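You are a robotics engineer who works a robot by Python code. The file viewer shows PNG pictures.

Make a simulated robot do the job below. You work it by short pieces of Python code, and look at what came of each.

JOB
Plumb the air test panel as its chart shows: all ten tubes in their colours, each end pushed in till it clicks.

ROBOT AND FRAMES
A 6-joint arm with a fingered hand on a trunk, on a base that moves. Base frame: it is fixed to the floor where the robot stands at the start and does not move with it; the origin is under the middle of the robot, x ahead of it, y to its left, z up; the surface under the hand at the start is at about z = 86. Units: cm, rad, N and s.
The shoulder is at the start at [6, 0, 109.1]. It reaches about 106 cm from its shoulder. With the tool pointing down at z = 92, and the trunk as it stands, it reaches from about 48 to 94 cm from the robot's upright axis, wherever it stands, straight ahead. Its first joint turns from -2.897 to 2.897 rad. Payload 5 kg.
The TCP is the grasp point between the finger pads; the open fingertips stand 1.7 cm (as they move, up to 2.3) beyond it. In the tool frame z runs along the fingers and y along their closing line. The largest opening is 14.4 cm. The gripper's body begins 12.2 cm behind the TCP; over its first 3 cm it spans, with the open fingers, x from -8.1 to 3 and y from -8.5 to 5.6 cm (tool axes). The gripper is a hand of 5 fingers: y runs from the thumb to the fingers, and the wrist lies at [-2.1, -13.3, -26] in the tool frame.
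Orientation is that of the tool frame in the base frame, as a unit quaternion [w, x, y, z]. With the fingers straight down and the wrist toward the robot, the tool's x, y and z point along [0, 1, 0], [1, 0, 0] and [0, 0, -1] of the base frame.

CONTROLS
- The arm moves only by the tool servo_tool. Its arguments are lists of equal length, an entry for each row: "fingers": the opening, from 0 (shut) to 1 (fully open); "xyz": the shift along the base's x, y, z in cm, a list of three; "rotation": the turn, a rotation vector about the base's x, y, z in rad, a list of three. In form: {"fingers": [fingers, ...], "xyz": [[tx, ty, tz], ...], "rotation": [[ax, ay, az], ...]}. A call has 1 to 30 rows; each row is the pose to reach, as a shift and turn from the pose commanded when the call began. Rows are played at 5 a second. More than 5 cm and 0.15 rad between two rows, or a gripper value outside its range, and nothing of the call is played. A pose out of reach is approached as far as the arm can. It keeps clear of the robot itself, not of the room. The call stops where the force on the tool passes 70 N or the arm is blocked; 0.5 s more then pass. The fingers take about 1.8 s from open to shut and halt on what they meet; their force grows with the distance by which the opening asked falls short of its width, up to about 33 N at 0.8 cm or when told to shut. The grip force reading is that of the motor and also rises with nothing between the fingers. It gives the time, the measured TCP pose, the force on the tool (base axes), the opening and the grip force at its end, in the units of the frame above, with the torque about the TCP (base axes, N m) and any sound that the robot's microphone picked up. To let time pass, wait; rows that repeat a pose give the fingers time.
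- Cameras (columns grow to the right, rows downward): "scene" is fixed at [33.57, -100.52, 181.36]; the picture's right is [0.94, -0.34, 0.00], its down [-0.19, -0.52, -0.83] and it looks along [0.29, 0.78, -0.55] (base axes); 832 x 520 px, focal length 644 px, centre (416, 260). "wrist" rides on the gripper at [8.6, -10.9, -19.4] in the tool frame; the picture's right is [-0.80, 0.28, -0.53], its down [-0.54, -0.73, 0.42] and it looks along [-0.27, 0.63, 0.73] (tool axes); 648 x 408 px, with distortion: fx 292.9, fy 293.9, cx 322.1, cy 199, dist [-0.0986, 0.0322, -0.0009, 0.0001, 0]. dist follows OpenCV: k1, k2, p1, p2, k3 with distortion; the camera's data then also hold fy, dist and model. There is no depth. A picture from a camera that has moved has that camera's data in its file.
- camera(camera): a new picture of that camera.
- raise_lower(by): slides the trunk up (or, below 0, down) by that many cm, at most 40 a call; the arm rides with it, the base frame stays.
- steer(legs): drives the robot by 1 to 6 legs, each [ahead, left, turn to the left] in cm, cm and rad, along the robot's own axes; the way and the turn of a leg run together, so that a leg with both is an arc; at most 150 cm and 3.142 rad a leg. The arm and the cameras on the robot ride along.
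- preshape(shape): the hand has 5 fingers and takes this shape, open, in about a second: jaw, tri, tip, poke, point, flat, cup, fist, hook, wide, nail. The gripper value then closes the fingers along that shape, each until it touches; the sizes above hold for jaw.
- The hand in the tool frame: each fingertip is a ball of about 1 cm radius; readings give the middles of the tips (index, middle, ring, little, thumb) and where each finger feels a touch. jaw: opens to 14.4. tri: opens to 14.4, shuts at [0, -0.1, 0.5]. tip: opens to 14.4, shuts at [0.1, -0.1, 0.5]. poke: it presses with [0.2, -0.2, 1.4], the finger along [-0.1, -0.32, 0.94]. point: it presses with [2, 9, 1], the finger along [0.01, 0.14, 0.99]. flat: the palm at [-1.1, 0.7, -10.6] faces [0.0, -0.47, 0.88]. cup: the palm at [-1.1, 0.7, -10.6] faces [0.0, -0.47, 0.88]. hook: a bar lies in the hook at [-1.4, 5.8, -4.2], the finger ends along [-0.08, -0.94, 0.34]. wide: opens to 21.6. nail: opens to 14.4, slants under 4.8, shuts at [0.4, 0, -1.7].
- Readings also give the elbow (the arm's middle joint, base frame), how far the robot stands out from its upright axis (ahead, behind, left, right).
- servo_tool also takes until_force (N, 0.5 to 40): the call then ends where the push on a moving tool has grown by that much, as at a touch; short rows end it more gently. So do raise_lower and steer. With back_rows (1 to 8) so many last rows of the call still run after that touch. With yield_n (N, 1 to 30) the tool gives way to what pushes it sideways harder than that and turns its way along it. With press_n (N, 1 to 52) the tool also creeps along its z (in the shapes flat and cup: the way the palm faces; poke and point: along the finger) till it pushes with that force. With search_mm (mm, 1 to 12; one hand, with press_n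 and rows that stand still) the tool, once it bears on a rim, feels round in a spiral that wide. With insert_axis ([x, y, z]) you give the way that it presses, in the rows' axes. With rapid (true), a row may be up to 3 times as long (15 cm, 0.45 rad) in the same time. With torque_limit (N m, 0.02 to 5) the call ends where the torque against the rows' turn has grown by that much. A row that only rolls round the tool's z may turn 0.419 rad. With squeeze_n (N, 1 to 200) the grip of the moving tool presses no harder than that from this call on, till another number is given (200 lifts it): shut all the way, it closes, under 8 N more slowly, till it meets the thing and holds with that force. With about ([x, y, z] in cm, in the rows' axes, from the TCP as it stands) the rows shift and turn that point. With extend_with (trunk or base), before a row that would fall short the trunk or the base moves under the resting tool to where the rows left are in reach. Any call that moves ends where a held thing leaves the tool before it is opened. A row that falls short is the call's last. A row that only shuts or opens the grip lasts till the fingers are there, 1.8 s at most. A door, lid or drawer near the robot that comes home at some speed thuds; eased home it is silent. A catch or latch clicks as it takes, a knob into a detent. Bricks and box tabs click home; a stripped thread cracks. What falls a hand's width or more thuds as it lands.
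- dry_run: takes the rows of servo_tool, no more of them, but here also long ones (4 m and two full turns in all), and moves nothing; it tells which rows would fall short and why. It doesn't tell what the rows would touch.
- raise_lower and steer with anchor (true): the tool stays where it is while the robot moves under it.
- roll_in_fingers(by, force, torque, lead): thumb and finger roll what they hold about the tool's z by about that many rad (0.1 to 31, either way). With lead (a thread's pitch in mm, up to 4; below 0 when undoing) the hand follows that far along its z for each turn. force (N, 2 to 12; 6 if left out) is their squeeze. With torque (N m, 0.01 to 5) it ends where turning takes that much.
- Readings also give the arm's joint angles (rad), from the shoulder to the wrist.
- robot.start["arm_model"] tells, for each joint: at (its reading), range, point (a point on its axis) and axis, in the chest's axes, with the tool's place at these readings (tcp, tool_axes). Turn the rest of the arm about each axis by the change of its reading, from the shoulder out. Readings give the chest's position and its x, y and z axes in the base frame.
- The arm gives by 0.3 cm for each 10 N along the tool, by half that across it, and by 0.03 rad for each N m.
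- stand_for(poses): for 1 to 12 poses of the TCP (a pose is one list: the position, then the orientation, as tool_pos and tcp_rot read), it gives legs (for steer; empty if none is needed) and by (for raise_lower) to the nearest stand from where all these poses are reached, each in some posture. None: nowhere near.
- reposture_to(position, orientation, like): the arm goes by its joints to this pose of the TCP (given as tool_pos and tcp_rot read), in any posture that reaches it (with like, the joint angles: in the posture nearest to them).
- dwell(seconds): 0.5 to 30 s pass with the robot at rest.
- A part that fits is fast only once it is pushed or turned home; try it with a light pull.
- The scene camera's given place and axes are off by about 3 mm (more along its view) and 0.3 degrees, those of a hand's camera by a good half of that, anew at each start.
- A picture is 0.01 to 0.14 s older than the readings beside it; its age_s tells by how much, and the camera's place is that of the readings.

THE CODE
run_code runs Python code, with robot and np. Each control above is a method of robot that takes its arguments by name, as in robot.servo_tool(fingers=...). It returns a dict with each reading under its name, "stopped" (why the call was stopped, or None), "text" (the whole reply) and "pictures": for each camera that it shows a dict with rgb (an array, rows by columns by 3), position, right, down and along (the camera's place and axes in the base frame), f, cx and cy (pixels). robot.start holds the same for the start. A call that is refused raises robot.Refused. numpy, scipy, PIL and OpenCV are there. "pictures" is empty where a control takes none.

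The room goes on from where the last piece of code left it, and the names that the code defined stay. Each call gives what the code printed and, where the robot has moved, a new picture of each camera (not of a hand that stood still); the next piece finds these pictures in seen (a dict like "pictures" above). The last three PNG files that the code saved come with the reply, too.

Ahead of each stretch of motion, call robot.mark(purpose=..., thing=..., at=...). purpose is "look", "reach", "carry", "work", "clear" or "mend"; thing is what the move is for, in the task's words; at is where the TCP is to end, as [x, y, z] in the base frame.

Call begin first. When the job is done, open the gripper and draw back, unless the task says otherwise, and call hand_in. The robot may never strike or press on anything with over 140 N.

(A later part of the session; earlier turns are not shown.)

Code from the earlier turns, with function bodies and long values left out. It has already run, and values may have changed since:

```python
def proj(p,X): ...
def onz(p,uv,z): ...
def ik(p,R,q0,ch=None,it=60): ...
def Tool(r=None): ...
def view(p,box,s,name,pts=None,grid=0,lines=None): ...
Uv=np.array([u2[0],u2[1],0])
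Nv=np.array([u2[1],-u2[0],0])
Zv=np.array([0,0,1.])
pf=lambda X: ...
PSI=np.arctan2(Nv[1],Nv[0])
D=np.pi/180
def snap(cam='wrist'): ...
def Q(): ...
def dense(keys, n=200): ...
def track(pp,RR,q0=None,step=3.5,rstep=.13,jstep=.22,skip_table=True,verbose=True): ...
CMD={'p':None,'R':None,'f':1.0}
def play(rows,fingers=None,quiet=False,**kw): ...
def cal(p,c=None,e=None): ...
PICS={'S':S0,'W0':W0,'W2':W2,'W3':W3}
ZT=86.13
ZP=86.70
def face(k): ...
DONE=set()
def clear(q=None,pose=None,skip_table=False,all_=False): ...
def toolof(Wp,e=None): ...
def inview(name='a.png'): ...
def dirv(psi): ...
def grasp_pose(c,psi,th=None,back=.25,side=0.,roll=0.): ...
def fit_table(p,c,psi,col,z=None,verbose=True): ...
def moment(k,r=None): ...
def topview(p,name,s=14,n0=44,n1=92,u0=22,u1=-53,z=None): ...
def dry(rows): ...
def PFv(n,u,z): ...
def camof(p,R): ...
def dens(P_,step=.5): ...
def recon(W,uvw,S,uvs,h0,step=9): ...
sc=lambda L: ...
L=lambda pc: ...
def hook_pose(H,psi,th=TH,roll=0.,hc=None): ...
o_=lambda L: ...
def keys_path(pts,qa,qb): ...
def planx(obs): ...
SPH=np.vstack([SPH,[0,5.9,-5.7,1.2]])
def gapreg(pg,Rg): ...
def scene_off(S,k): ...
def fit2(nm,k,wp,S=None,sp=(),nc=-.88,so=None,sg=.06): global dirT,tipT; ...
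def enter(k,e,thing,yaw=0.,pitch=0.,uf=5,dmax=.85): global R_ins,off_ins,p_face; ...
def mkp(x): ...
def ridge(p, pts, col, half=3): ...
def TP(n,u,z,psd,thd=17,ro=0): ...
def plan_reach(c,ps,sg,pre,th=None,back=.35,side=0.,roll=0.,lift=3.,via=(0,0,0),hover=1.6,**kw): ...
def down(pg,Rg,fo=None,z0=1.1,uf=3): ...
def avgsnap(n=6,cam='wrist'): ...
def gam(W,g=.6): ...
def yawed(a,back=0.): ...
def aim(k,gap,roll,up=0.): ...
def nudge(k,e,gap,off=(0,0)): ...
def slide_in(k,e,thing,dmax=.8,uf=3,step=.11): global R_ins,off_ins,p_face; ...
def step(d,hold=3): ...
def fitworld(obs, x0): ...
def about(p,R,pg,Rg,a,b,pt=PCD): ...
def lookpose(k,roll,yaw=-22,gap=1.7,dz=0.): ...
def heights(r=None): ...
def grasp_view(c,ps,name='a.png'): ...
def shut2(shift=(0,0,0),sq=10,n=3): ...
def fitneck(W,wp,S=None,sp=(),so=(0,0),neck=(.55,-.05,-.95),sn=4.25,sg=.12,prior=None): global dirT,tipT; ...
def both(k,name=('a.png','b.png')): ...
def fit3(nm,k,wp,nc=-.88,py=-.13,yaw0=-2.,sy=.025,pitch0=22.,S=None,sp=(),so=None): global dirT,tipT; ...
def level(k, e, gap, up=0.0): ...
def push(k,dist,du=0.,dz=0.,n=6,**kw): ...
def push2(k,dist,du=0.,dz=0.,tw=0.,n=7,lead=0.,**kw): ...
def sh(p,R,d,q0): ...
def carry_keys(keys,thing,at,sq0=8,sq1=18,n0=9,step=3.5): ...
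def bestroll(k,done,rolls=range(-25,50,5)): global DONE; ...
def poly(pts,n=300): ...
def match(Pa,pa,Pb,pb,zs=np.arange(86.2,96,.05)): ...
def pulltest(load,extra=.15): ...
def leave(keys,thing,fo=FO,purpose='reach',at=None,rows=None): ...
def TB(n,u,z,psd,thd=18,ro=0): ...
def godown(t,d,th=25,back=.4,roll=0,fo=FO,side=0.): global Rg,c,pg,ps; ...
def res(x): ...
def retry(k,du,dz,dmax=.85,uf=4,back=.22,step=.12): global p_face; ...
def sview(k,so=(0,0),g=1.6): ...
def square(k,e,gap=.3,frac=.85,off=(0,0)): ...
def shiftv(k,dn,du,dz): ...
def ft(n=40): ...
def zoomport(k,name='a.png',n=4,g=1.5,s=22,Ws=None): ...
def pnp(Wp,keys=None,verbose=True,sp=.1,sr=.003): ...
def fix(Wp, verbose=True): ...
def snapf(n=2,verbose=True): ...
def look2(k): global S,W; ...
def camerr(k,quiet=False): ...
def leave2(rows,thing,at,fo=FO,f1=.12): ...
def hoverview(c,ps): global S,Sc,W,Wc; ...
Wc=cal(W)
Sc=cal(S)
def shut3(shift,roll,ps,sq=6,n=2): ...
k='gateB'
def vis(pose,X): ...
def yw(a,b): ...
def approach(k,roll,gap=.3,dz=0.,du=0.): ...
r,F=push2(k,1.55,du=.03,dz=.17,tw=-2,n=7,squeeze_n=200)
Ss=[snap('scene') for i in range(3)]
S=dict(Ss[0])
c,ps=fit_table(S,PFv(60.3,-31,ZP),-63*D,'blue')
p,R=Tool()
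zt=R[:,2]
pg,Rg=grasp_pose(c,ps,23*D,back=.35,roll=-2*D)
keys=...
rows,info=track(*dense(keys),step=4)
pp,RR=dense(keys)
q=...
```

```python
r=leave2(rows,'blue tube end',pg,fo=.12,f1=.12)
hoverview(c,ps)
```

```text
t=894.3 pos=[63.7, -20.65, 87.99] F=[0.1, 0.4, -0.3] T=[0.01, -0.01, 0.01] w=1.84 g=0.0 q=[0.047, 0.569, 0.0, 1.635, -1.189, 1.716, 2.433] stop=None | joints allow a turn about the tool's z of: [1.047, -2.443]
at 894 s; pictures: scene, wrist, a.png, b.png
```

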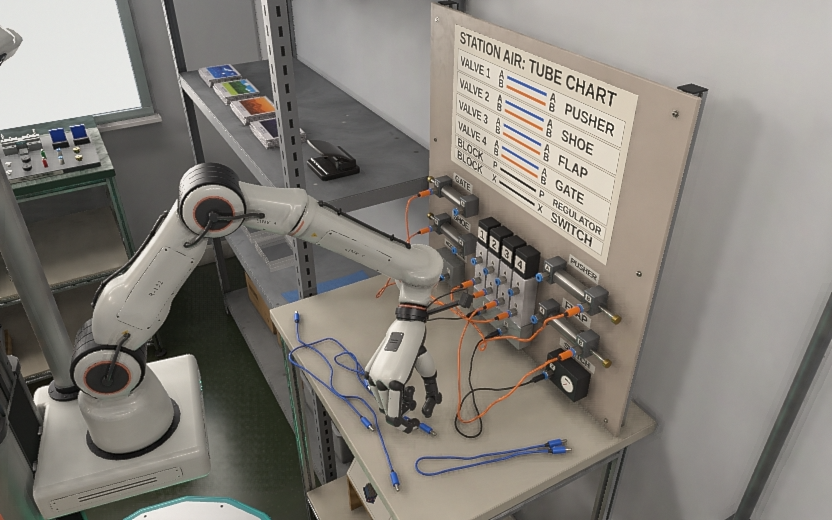

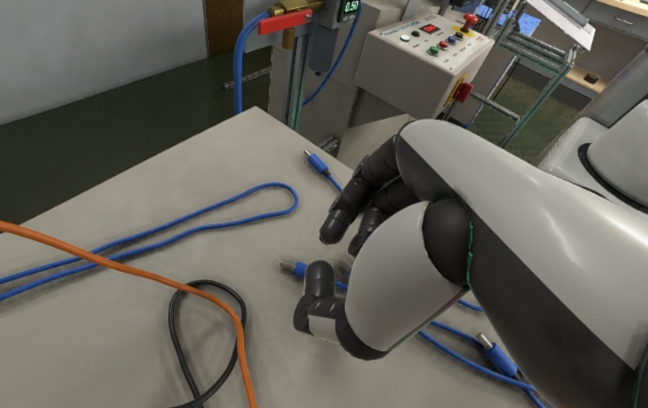

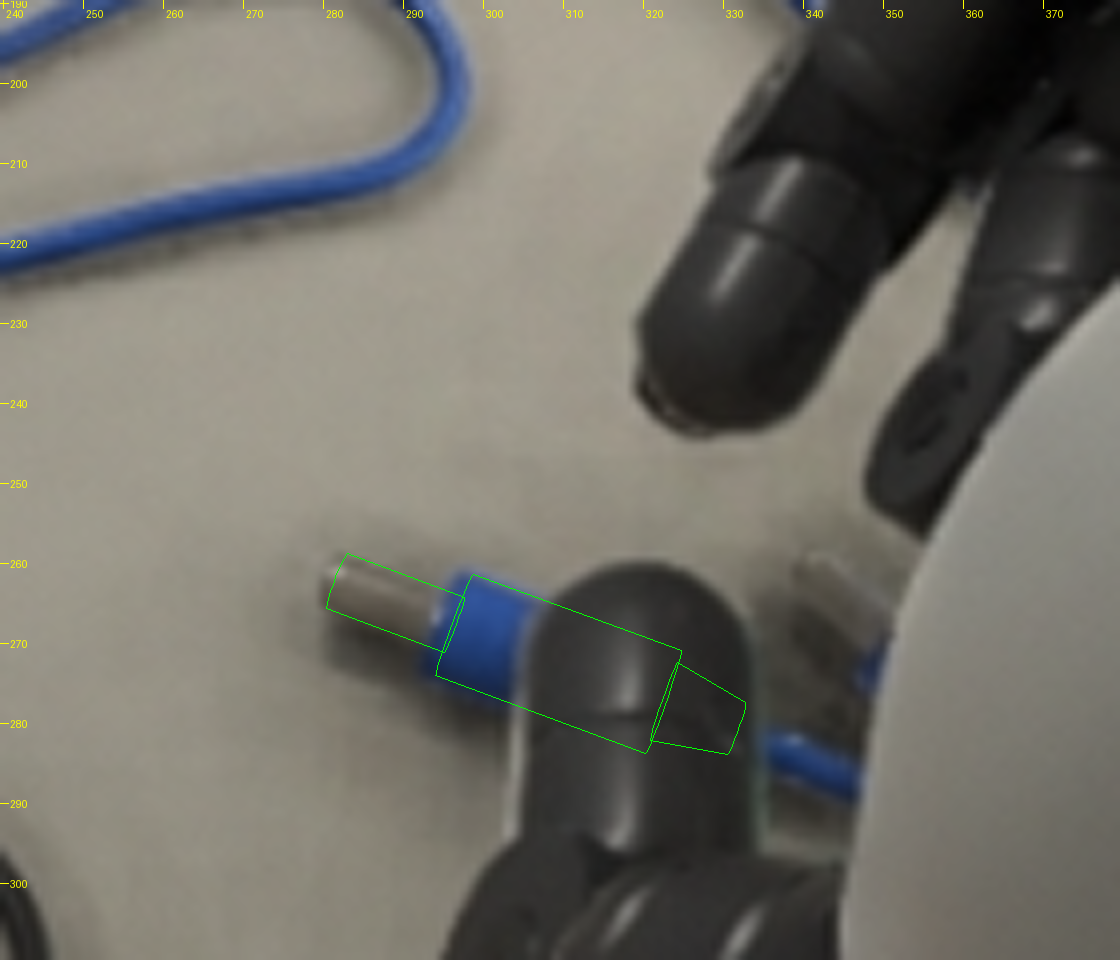

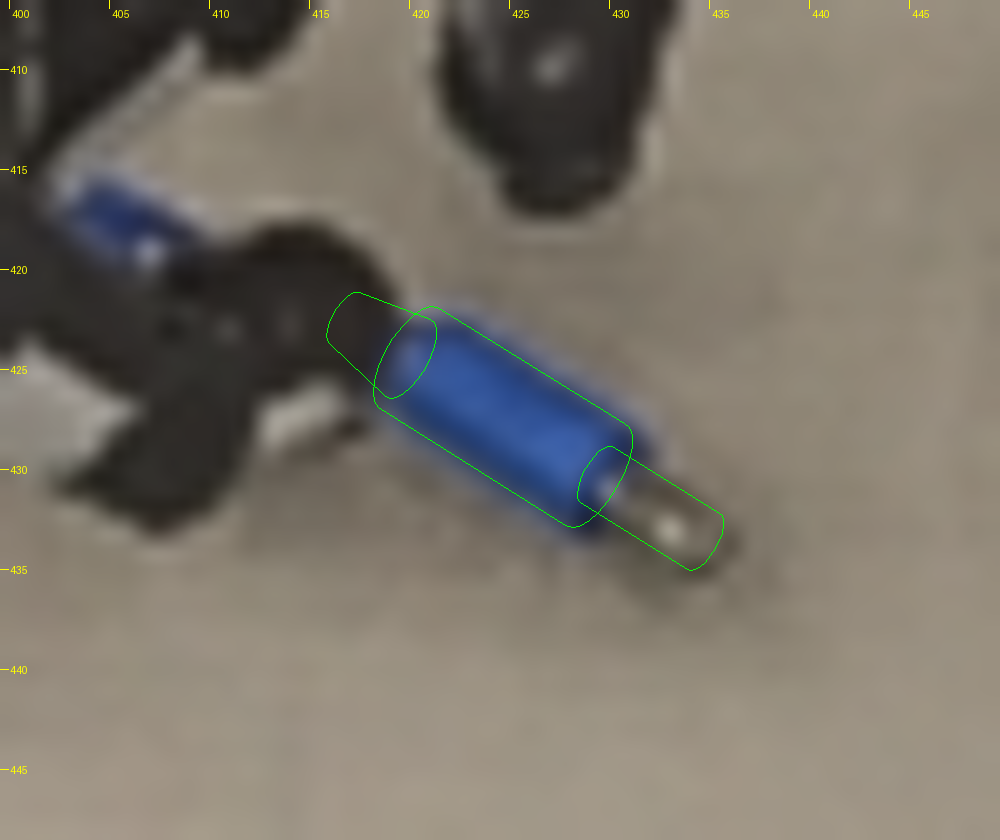

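```python
t,d=fitworld([(Wc,0,(280.6,262.2),.5),(Wc,1.3,(294.7,267.3),.4),(Wc,5.0,(336.5,282.9),.6),(Sc,1.3,(430.0,431.0),.5),(Sc,0,(435.0,433.9),.7)],[*(c+2.45*dirv(ps)),ps,0])
X=onz(Wc,(339.8,260.3),ZP+.1);pin=t-2.85*d;print('other tip along %.2f right %.2f'%((X-pin)@d,(X-pin)@np.cross(d,Zv)))
W=godown(t,d,th=23,back=.38,fo=.12,roll=-2,side=.05)
```

```text
tip [ 61.08 -33.37  86.67] centre [ 60.15 -31.11  86.55] psi,pitch down [-58.3  -2.7] res [-0.7 -0.5  0.5  0.4  0.1 -0.  -0.3 -0.   0.4  0.2]
other tip along -1.87 right 1.92
cmd-cam [ 0.38  0.11 -0.13]
t=896.8 pos=[63.92, -20.7, 85.51] F=[0.4, -0.5, 2.1] T=[0.05, 0.01, -0.01] w=1.84 g=0.0 q=[0.045, 0.604, 0.0, 1.646, -1.176, 1.658, 2.475] stop=stopped in row 9: the force on the tool changed by as much as was asked; the commanded pose now lies on the row's line, as far along as the tool got | touch: [-, -, -, -, [-0.26, -2.36, -0.78]] | joints allow a turn about the tool's z of: [1.047, -2.269] | stopped in row 9: the force on the tool changed by as much as was asked; the commanded pose now lies on the row's line, as far along as the tool got
ball heights [1.11, 1.14]
centre in tool [ 0.59 -0.36 -0.68] dir [0.94 0.01 0.35] back 0.37 [[0.4, 1.98, -1.6], [-1.18, -0.6, -6.64], [-3.46, -0.99, -7.77], [-5.19, -1.05, -8.82], [0.31, -2.04, -1.82]]
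at 897 s; pictures: scene, wrist, a.png
```

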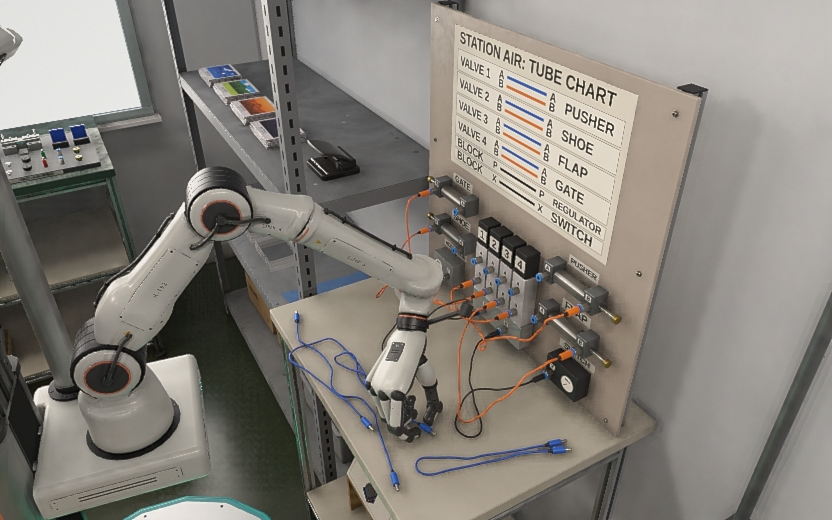

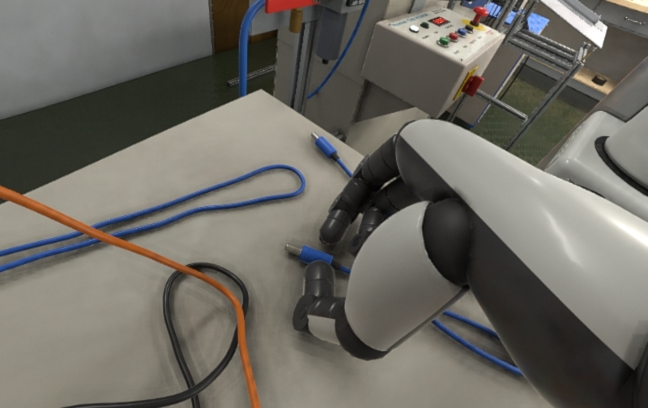

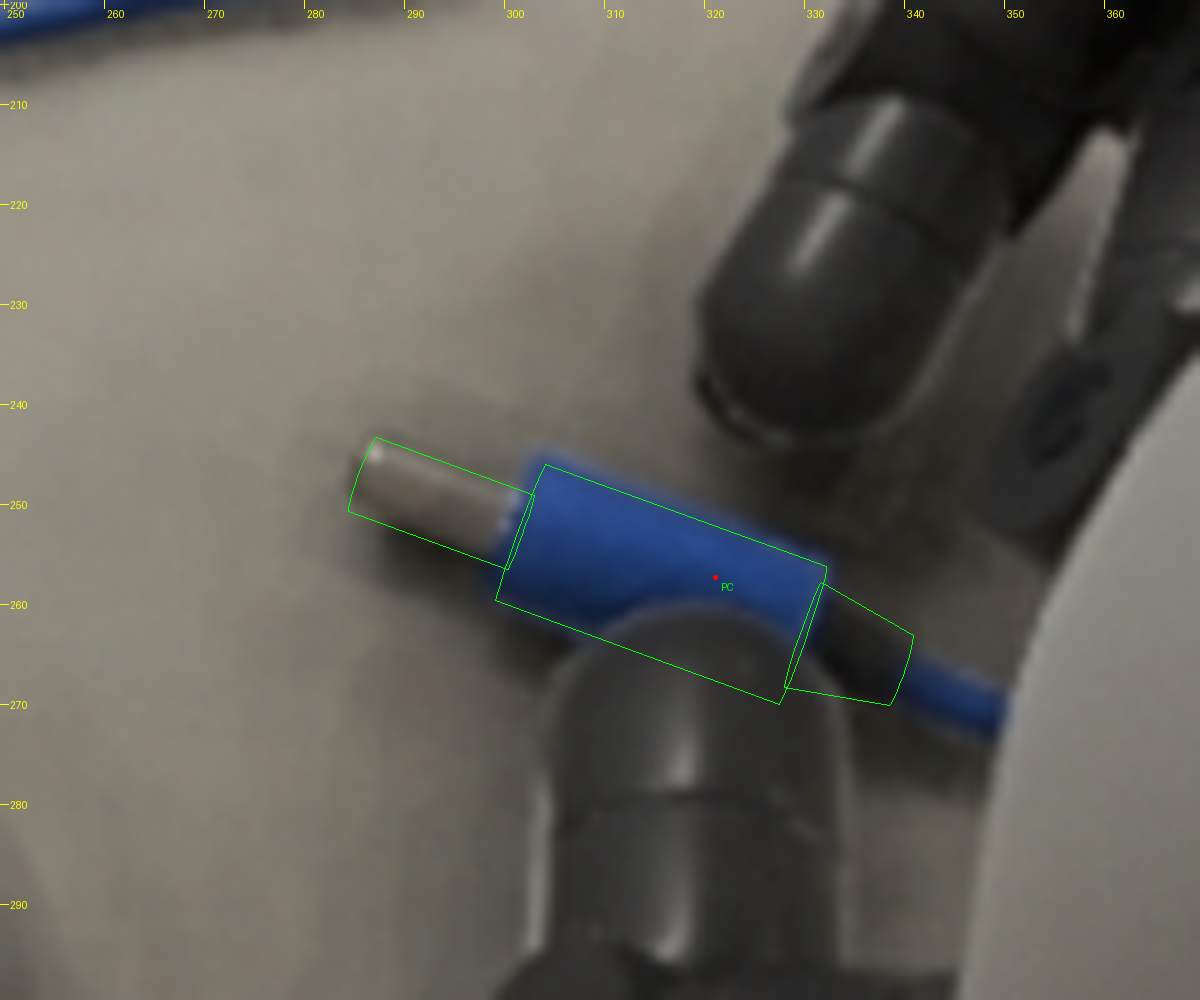

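```python
r=shut3(.12*np.cross(Zv,dirv(ps)),0,ps)
tipT=np.array([3.0,-.15,.05]);dirT=np.array([np.cos(21*D),0,np.sin(21*D)]);W=inview()
k='3A'
for ro in (0,5,10,15,20):
    print(ro,clear(ik(*aim(k,-1.9,ro),Q())[0],skip_table=True,all_=True)[:3],[vis(lookpose(k,ro,yaw=y,gap=2.5),face(k)-2.5*Nv+(-1.3*dirv(PSI+y*D))) for y in (-16,-20,-24,-28)])
```

```text
t=897.7 pos=[64.13, -20.66, 85.59] F=[-0.4, -0.2, 0.6] T=[-0.01, -0.03, -0.02] w=0.6 g=5.8 q=[0.044, 0.609, 0.0, 1.641, -1.178, 1.663, 2.473] stop=None | touch: [[0.43, 0.52, -1.2], -, -, -, [-0.04, -1.09, -1.18]] | joints allow a turn about the tool's z of: [1.047, -2.269]
[[0.49, 1.28, -1.56], [-1.18, -0.6, -6.64], [-3.46, -0.99, -7.77], [-5.19, -1.05, -8.82], [0.27, -1.47, -1.75]] [1.16, 1.16]
0 [(1.1, '2A:thb2'), (1.2, '4A:idx2'), (2.2, 'parts:idx')] [np.float64(-0.44), np.float64(0.02), np.float64(0.41), np.float64(0.49)]
5 [(1.0, '4A:idx2'), (1.2, '2A:thb2'), (2.2, 'parts:idx')] [np.float64(-0.46), np.float64(0.01), np.float64(0.44), np.float64(0.52)]
10 [(0.9, '4A:idx2'), (1.4, '2A:thb2'), (2.2, 'parts:idx')] [np.float64(-0.47), np.float64(-0.0), np.float64(0.48), np.float64(0.56)]
15 [(0.9, '4A:idx2'), (1.6, '2A:thb2'), (2.2, 'parts:idx')] [np.float64(-0.54), np.float64(-0.02), np.float64(0.49), np.float64(0.61)]
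20 [(0.9, '4A:idx2'), (1.9, '2A:thb2'), (2.2, 'parts:idx')] [np.float64(-0.6), np.float64(-0.06), np.float64(0.46), np.float64(0.66)]
at 898 s; pictures: scene, wrist, a.png
```

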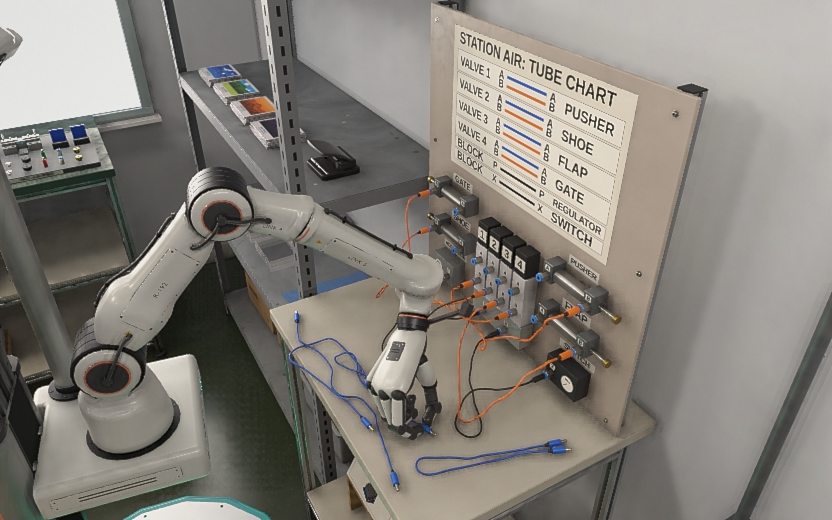

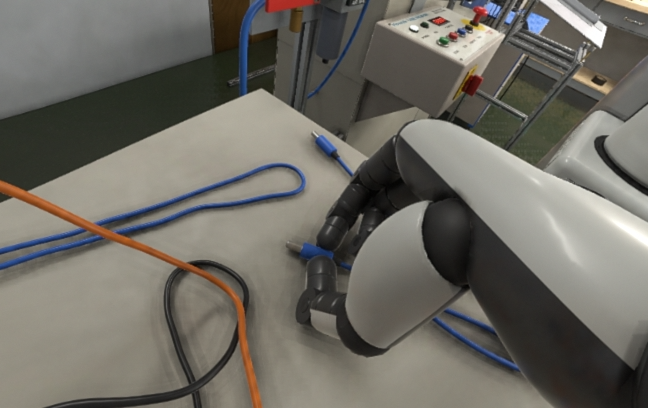

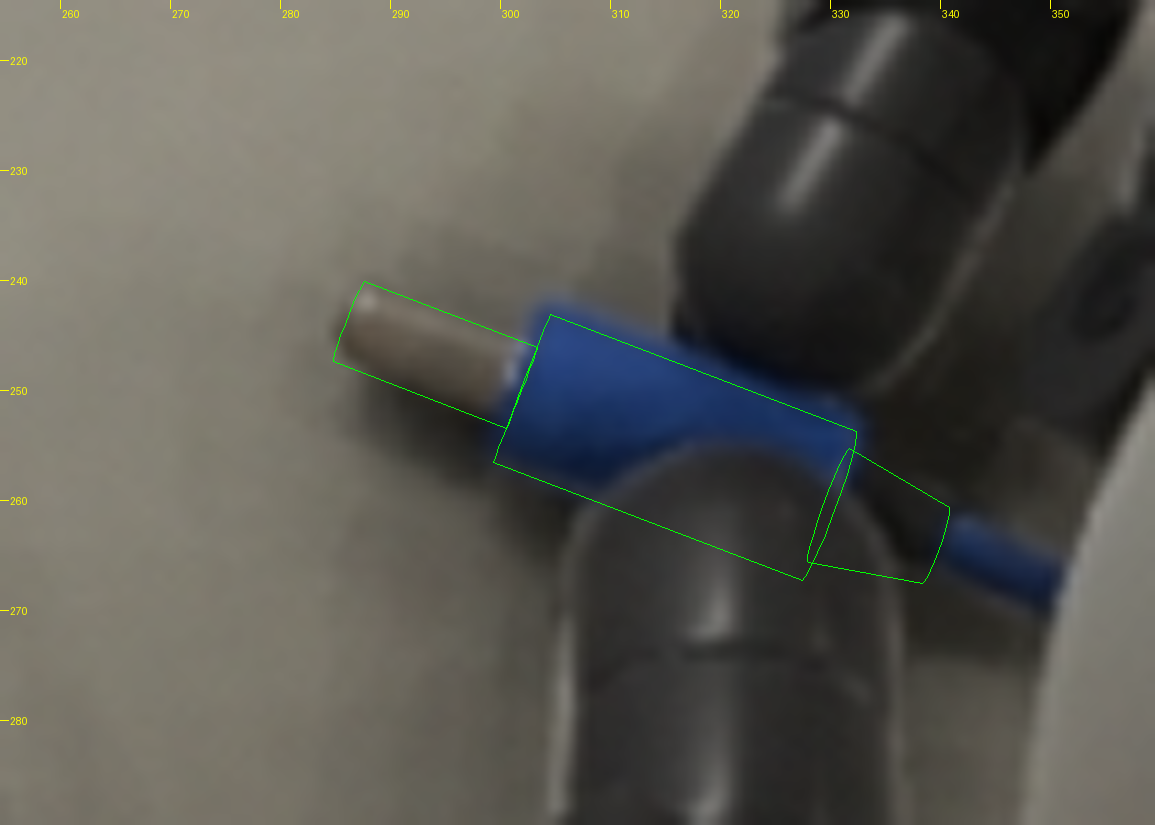

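```python
p,R=Tool()
lp=lookpose(k,8,yaw=-22,gap=2.0)
keys=[(p,R),(p+[0,0,1.2]+.1*Nv,R),(p+[0,0,2.8]+.6*Nv+.3*Uv,R),TP(62.5,-28.5,93,-50,21),TP(65,-24.5,99.5,-34,21,3),TP(71,-19.5,104.7,-18,21,6),TP(76.5,-17,104.7,-13,21,8),lp]
rows,info=track(*dense(keys),step=3.2)
print([pf(x[0]).round(0).tolist() for x in rows]);assert info['ok'] and info['lim']>0 and info['clear'][0]>.4
robot.mark(purpose='carry',thing='blue tube end to valve 3 A',at=lp[0].tolist())
rows=[(p+[0,0,.5],R)]+rows;CMD['p']=None
r=play(rows[:8],0.0,squeeze_n=18);rest=rows[8:]
S=snap('scene');view(S,(270,270,560,500),5,'b.png',None,20);W=inview()
```

```text
{'ok': True, 'n': 14, 'lim': 0.53, 'minj6': 1.51, 'clear': (1.0, 'table:thb2'), 'qend': array([-0.15,  0.51,  0.  ,  1.26, -1.08,  1.56,  1.77])}
[[60.0, -31.0, 87.0], [61.0, -30.0, 90.0], [62.0, -29.0, 92.0], [63.0, -28.0, 94.0], [64.0, -26.0, 96.0], [65.0, -25.0, 98.0], [66.0, -23.0, 100.0], [68.0, -22.0, 102.0], [70.0, -20.0, 103.0], [72.0, -19.0, 104.0], [75.0, -18.0, 104.0], [77.0, -17.0, 104.0], [79.0, -17.0, 103.0], [80.0, -17.0, 103.0]]
t=900.0 pos=[68.99, -12.03, 100.26] F=[0.0, 0.2, -0.6] T=[-0.01, 0.0, -0.04] w=0.22 g=8.0 q=[-0.075, 0.286, 0.0, 1.681, -1.159, 1.578, 2.044] stop=None | touch: [[0.34, 0.32, -1.09], -, -, -, [0.17, -0.65, -1.05]] | joints allow a turn about the tool's z of: [1.92, -1.745]
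at 900 s; pictures: scene, wrist, b.png, a.png
```

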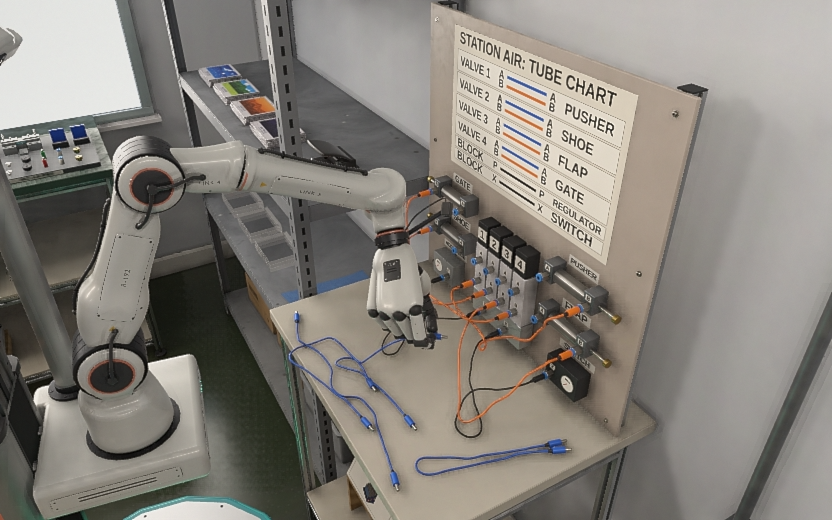

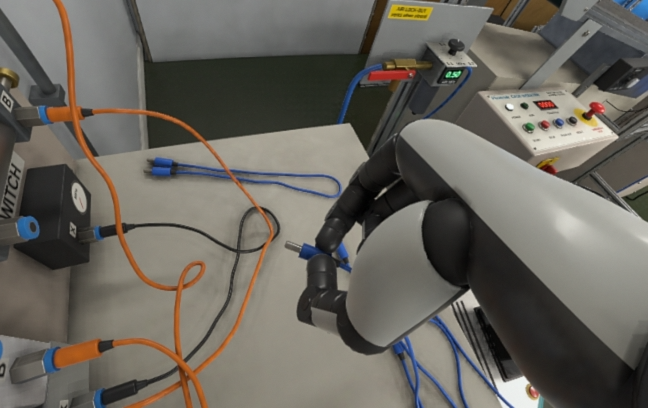

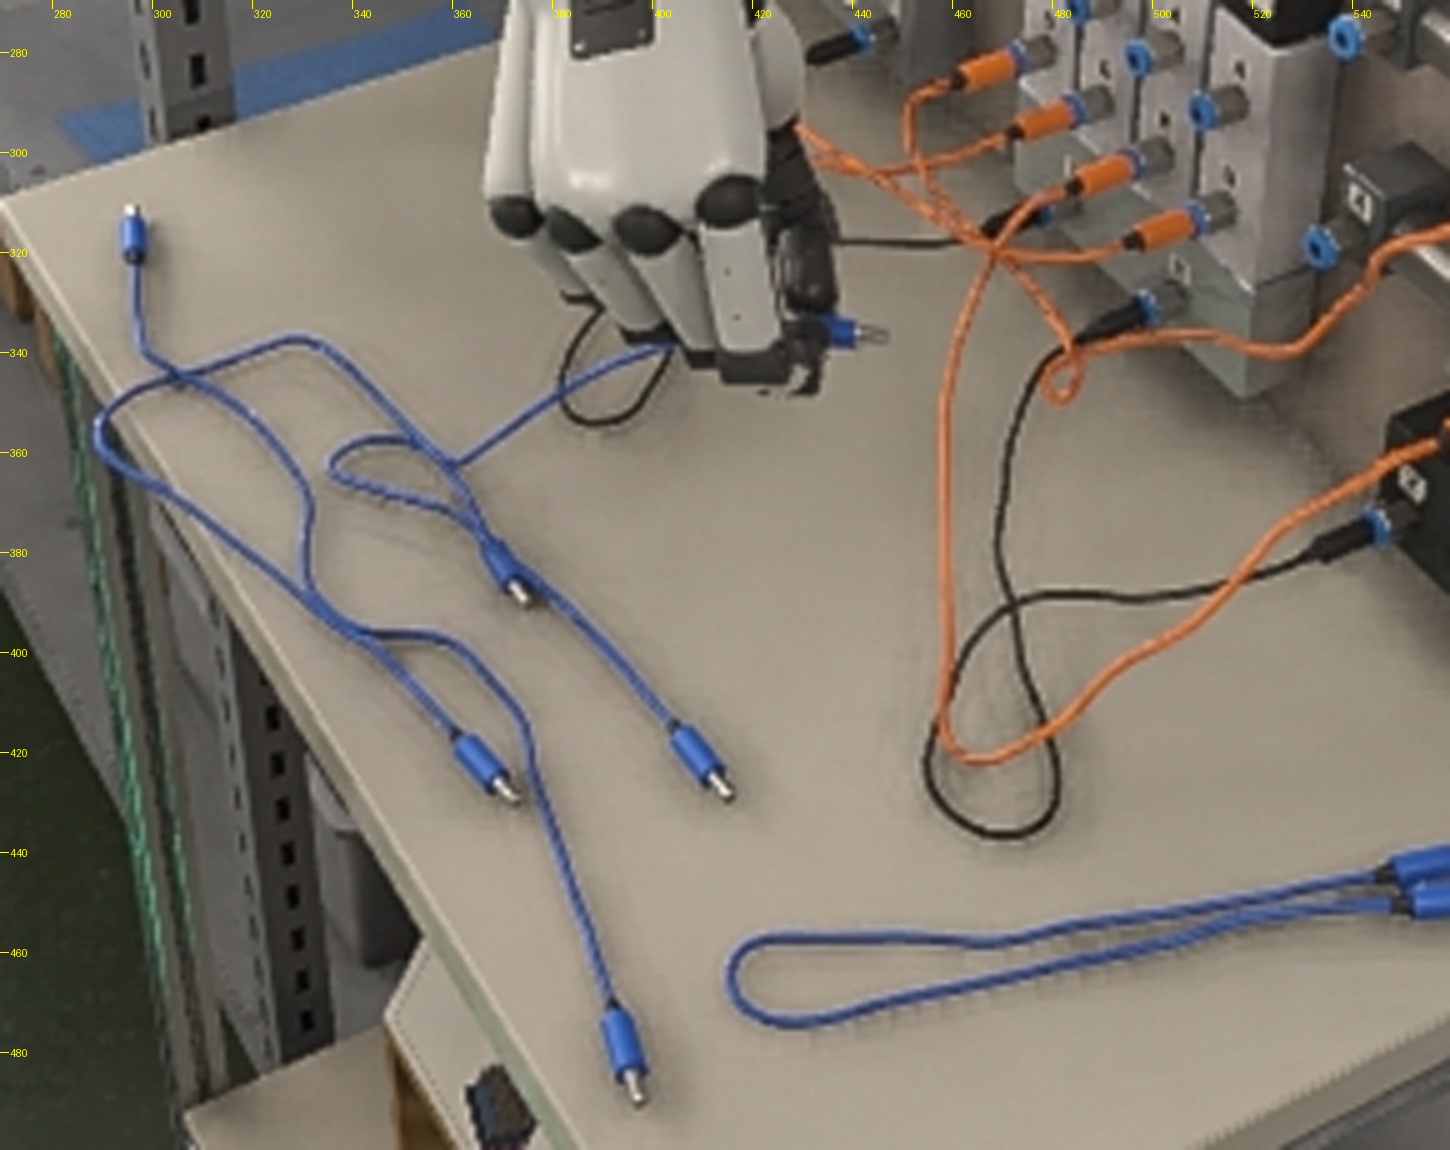

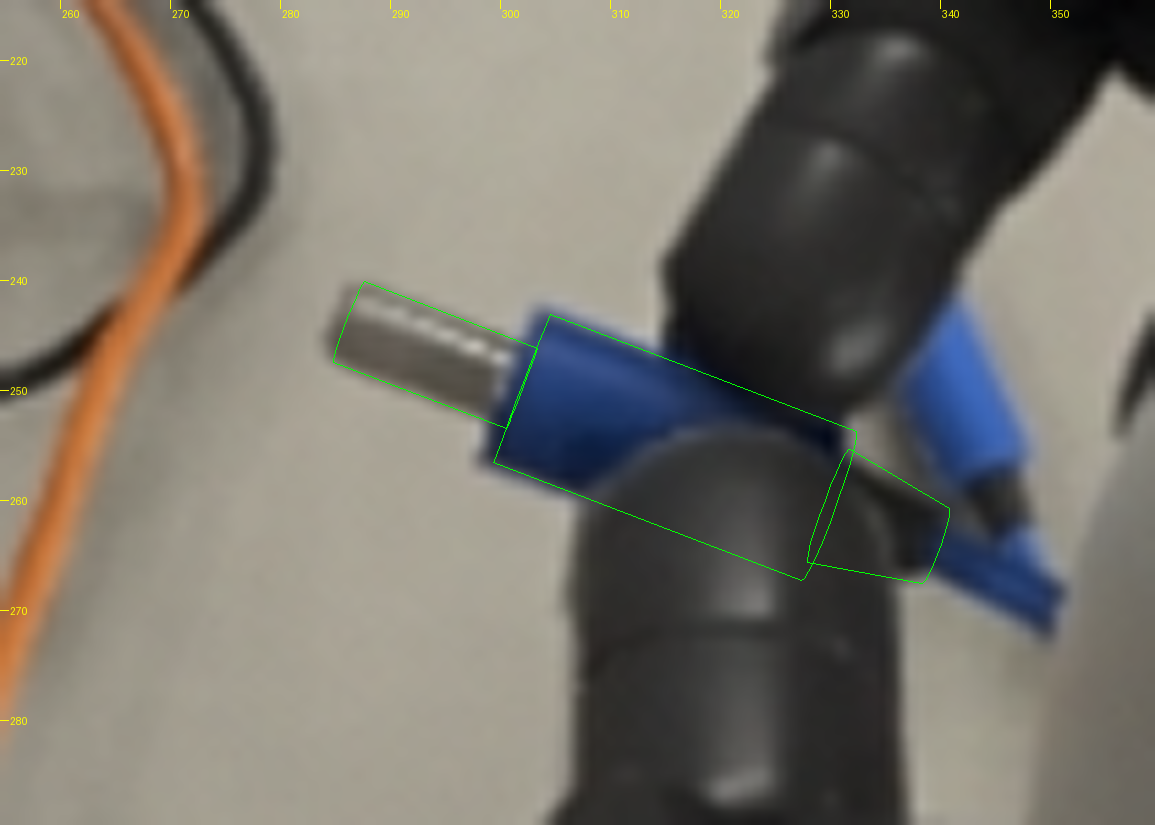

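```python
r=play(rest+[rest[-1]],0.0)
look2(k)
def spix(k,X=None,w=(-12,5),h=(-5,6)):
    global S
    Ss=[snap('scene') for i in range(5)];A=np.mean([s['rgb'] for s in Ss],0);S=dict(Ss[0]);S['rgb']=A.round().astype(np.uint8)
    T=toolof(PICS['a']);u=proj(cal(S),T[0]+T[1]@tipT);x0,y0=np.round(u).astype(int)
    print('model tip',u.round(2),'front',proj(cal(S),T[0]+T[1]@(tipT-1.3*dirT)).round(2));print('   ',np.arange(x0+w[0],x0+w[1]))
    for y in range(y0+h[0],y0+h[1]): print(y,A[y,x0+w[0]:x0+w[1],0].round().astype(int))
    S2=dict(S);S2['rgb']=np.clip(A*1.6,0,255).astype(np.uint8);view(S2,(x0+w[0],y0-7,x0+w[1]+8,y0+8),45,'c.png',None,1)
spix(k)
```

```text
t=902.1 pos=[81.88, -3.32, 102.9] F=[1.2, 0.2, -1.2] T=[-0.01, 0.01, 0.03] w=0.18 g=8.2 q=[-0.147, 0.513, 0.0, 1.274, -1.077, 1.548, 1.78] stop=None | touch: [[0.27, 0.44, -1.09], -, -, -, [0.2, -0.59, -0.82]] | joints allow a turn about the tool's z of: [1.047, -1.396]
pose-cmd: cam [-0.16  0.02 -0.08] reading [-0.06 -0.02 -0.01] fixed [-0.11  0.02 -0.13]
[[0.53, 1.09, -1.49], [-1.22, -0.36, -8.41], [-3.6, -0.61, -9.31], [-5.34, -0.74, -10.14], [0.3, -1.38, -1.73]] so [ 0.25 -0.22]
model tip [488.07 284.96] front [481.9  285.47]
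    [476 477 478 479 480 481 482 483 484 485 486 487 488 489 490 491 492]
280 [148 146 145 119  69 102 134 137 134  65 126 136 129 135 138 134 134]
281 [148 146 143 129  78 115 135 139 128  75 146 143 129 137 136 135 137]
282 [148 145 142 137  81 123 136 142 126  77 144 142 132 142  88 105 139]
283 [148 145 142 137  99 123 125 146 126  78 142 145 140 148  64 112 142]
284 [148 145 142 137  99  60  61 110 119  85 129 134 125 146  66  78 135]
285 [149 146 144 137 112  63  56  76 125 131 179 209 163 123 129  82 123]
286 [151 147 144 138 124  83  75 101 231 196 143 133 125 114 127 125 137]
287 [150 147 145 141 134  63  45  54 112  95  77  75  90  80  69  86 124]
288 [150 148 146 146 140  63  40  65 131  95  87  79  79  88  66  68 115]
289 [151 149 149 149  91  89  77  73  81  90  81  76  79  87  85  69  86]
290 [153 153 150 136  74 130 153 107  73  63  98  82  84  86  85  69  75]
at 903 s; pictures: scene, wrist, a.png, b.png, c.png
```

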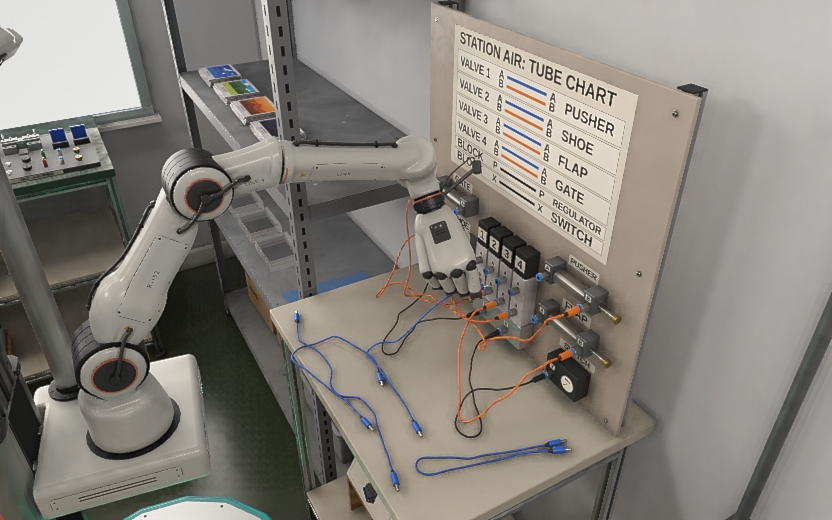

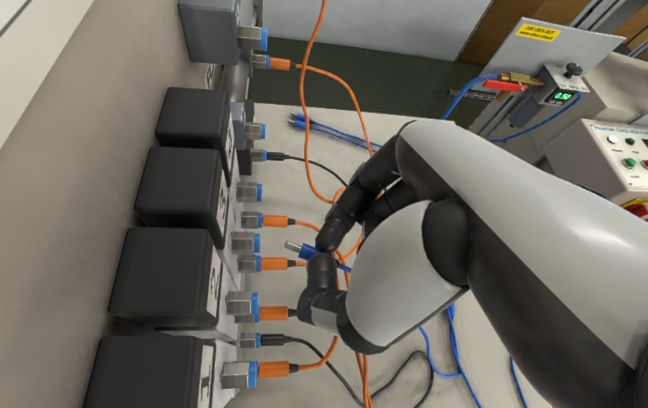

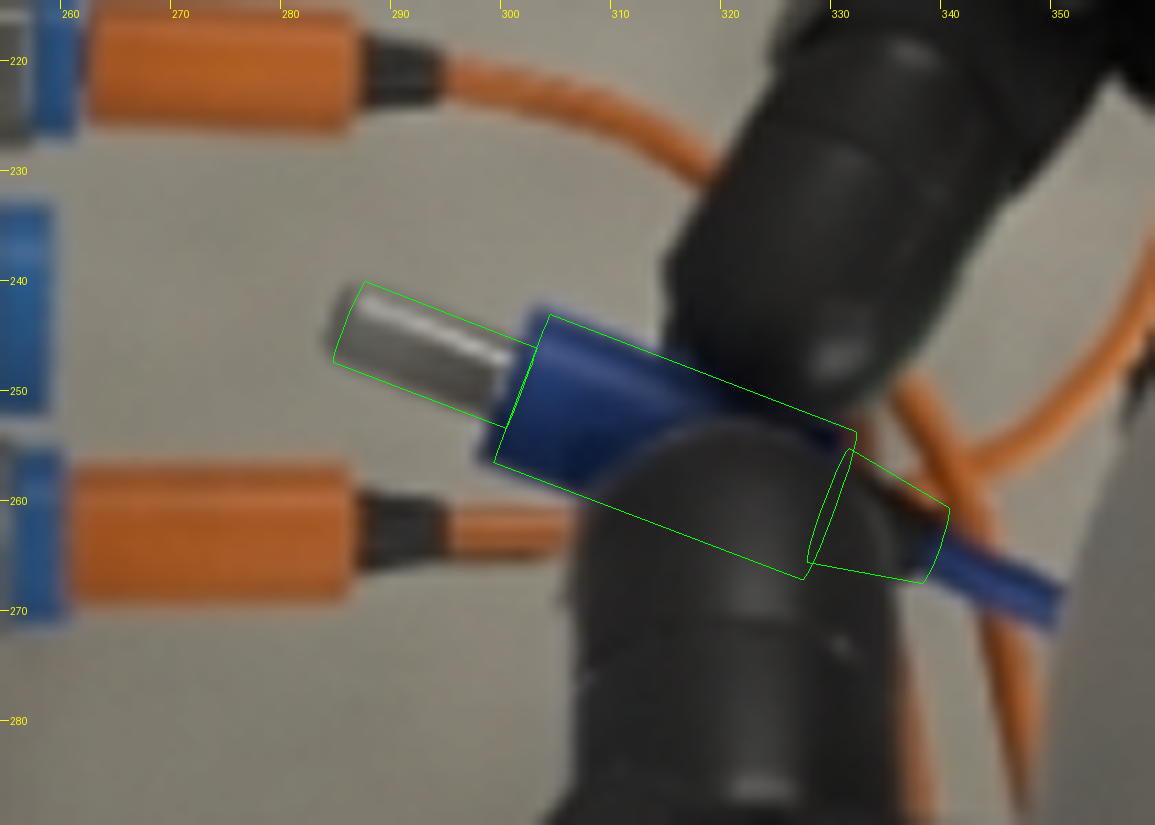

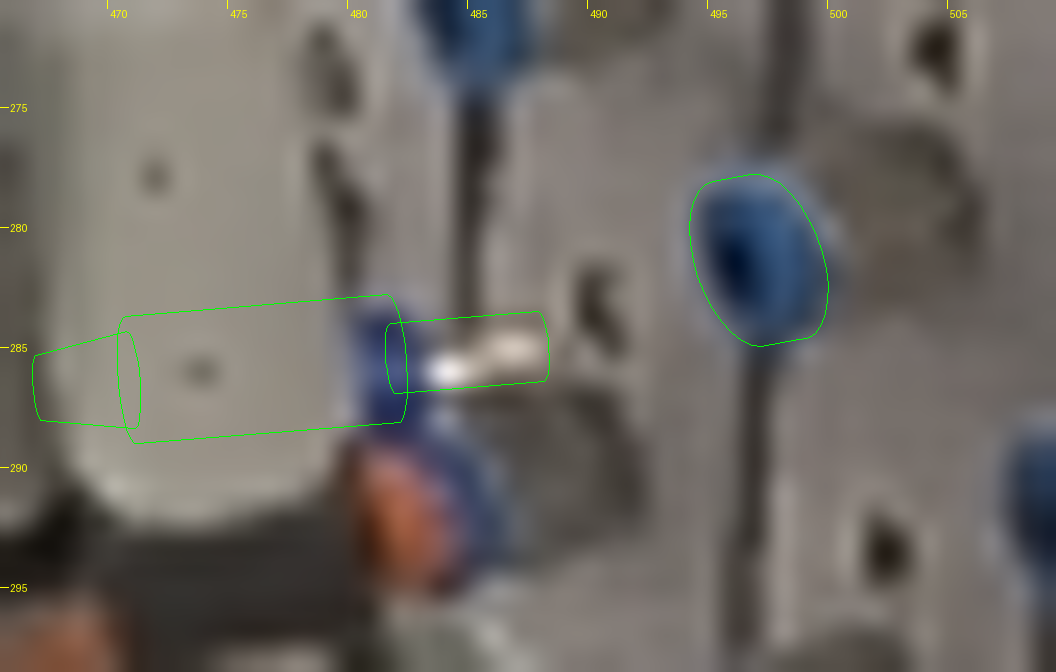

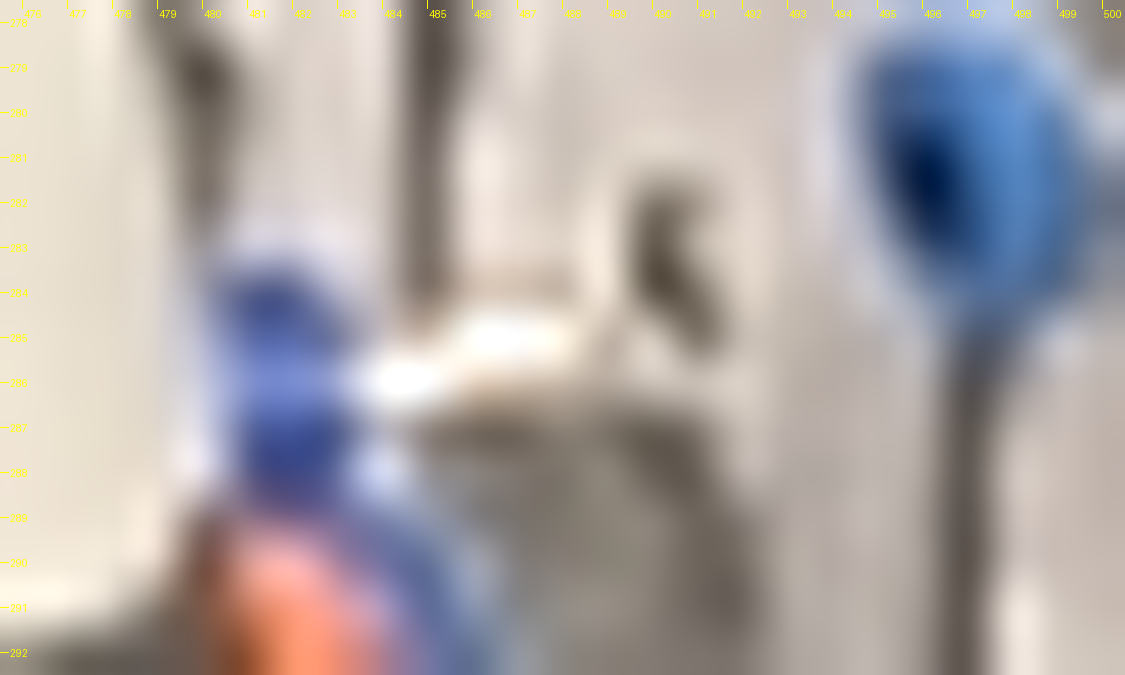

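```python
wp=[(0,(285.3,243.8)),(1.3,(300.6,249.4)),(4.4,(338.6,264.1))]
fit3('a',k,wp,sy=.08,S=S,sp=[(0,(488.9,285.2)),(.68,(485.6,285.55)),(1.5,(481.7,286.0))],py=-.145,nc=-1.0,pitch0=21,yaw0=0,so=(.25,-.2))
robot.mark(purpose='work',thing='blue tube end into valve 3 A',at=aim(k,-1.3,8)[0].tolist())
e,W=approach(k,8)
zoomport(k,'c.png',n=2)
```

```text
tip [ 3.04 -0.1   0.21] pitch,yaw [22.53  0.82] pinch [ 0.29 -0.14 -0.93] res [-0.2 -0.5  0.5  0.6 -0.7 -0.4 -0.5  0.5 -0.2 -0.1 -0.2 -0.9 -0.1  0.1  0.3  0.1  0.2]
model px tip [285.2  243.62] front [300.82 249.64] end [338.33 263.94]
tip rel port (n,u,z) [-2.03 -0.04 -0.27] dir yaw,pitch [-22.45  -1.58]
at full depth [-0.07  0.46  0.    1.35 -0.89  1.17  1.53] [(1.3, '4A:idx2'), (1.7, '2A:thb2'), (2.5, 'parts:idx'), (3.3, '3A:idx2')]
{'ok': True, 'n': 6, 'lim': 1.12, 'minj6': 1.13, 'clear': (3.2, '2A:thb2'), 'qend': array([-0.06,  0.4 ,  0.  ,  1.43, -0.89,  1.14,  1.56])}
t=904.5 pos=[83.48, -4.03, 102.86] F=[-0.5, -0.4, -0.2] T=[0.01, 0.0, -0.01] w=0.1 g=8.0 q=[-0.065, 0.403, 0.0, 1.442, -0.894, 1.127, 1.562] stop=None | touch: [[0.12, 0.35, -0.95], -, -, -, [0.13, -0.71, -0.71]] | joints allow a turn about the tool's z of: [1.047, -0.873]
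[[0.53, 1.09, -1.49], [-1.22, -0.36, -8.41], [-3.6, -0.61, -9.31], [-5.34, -0.74, -10.14], [0.42, -1.43, -1.68]]
pose-cmd: cam [-0.14 -0.09 -0.11] reading [-0.03  0.07 -0.11] fixed [-0.14 -0.02 -0.16]
tip rel port [-0.44 -0.   -0.17] yaw,pitch [ 0.4 -0.1]
px/cm 12.9 image-down per cm u,z [12.6, -4.6]
at 905 s; pictures: scene, wrist, b.png, a.png, c.png
```

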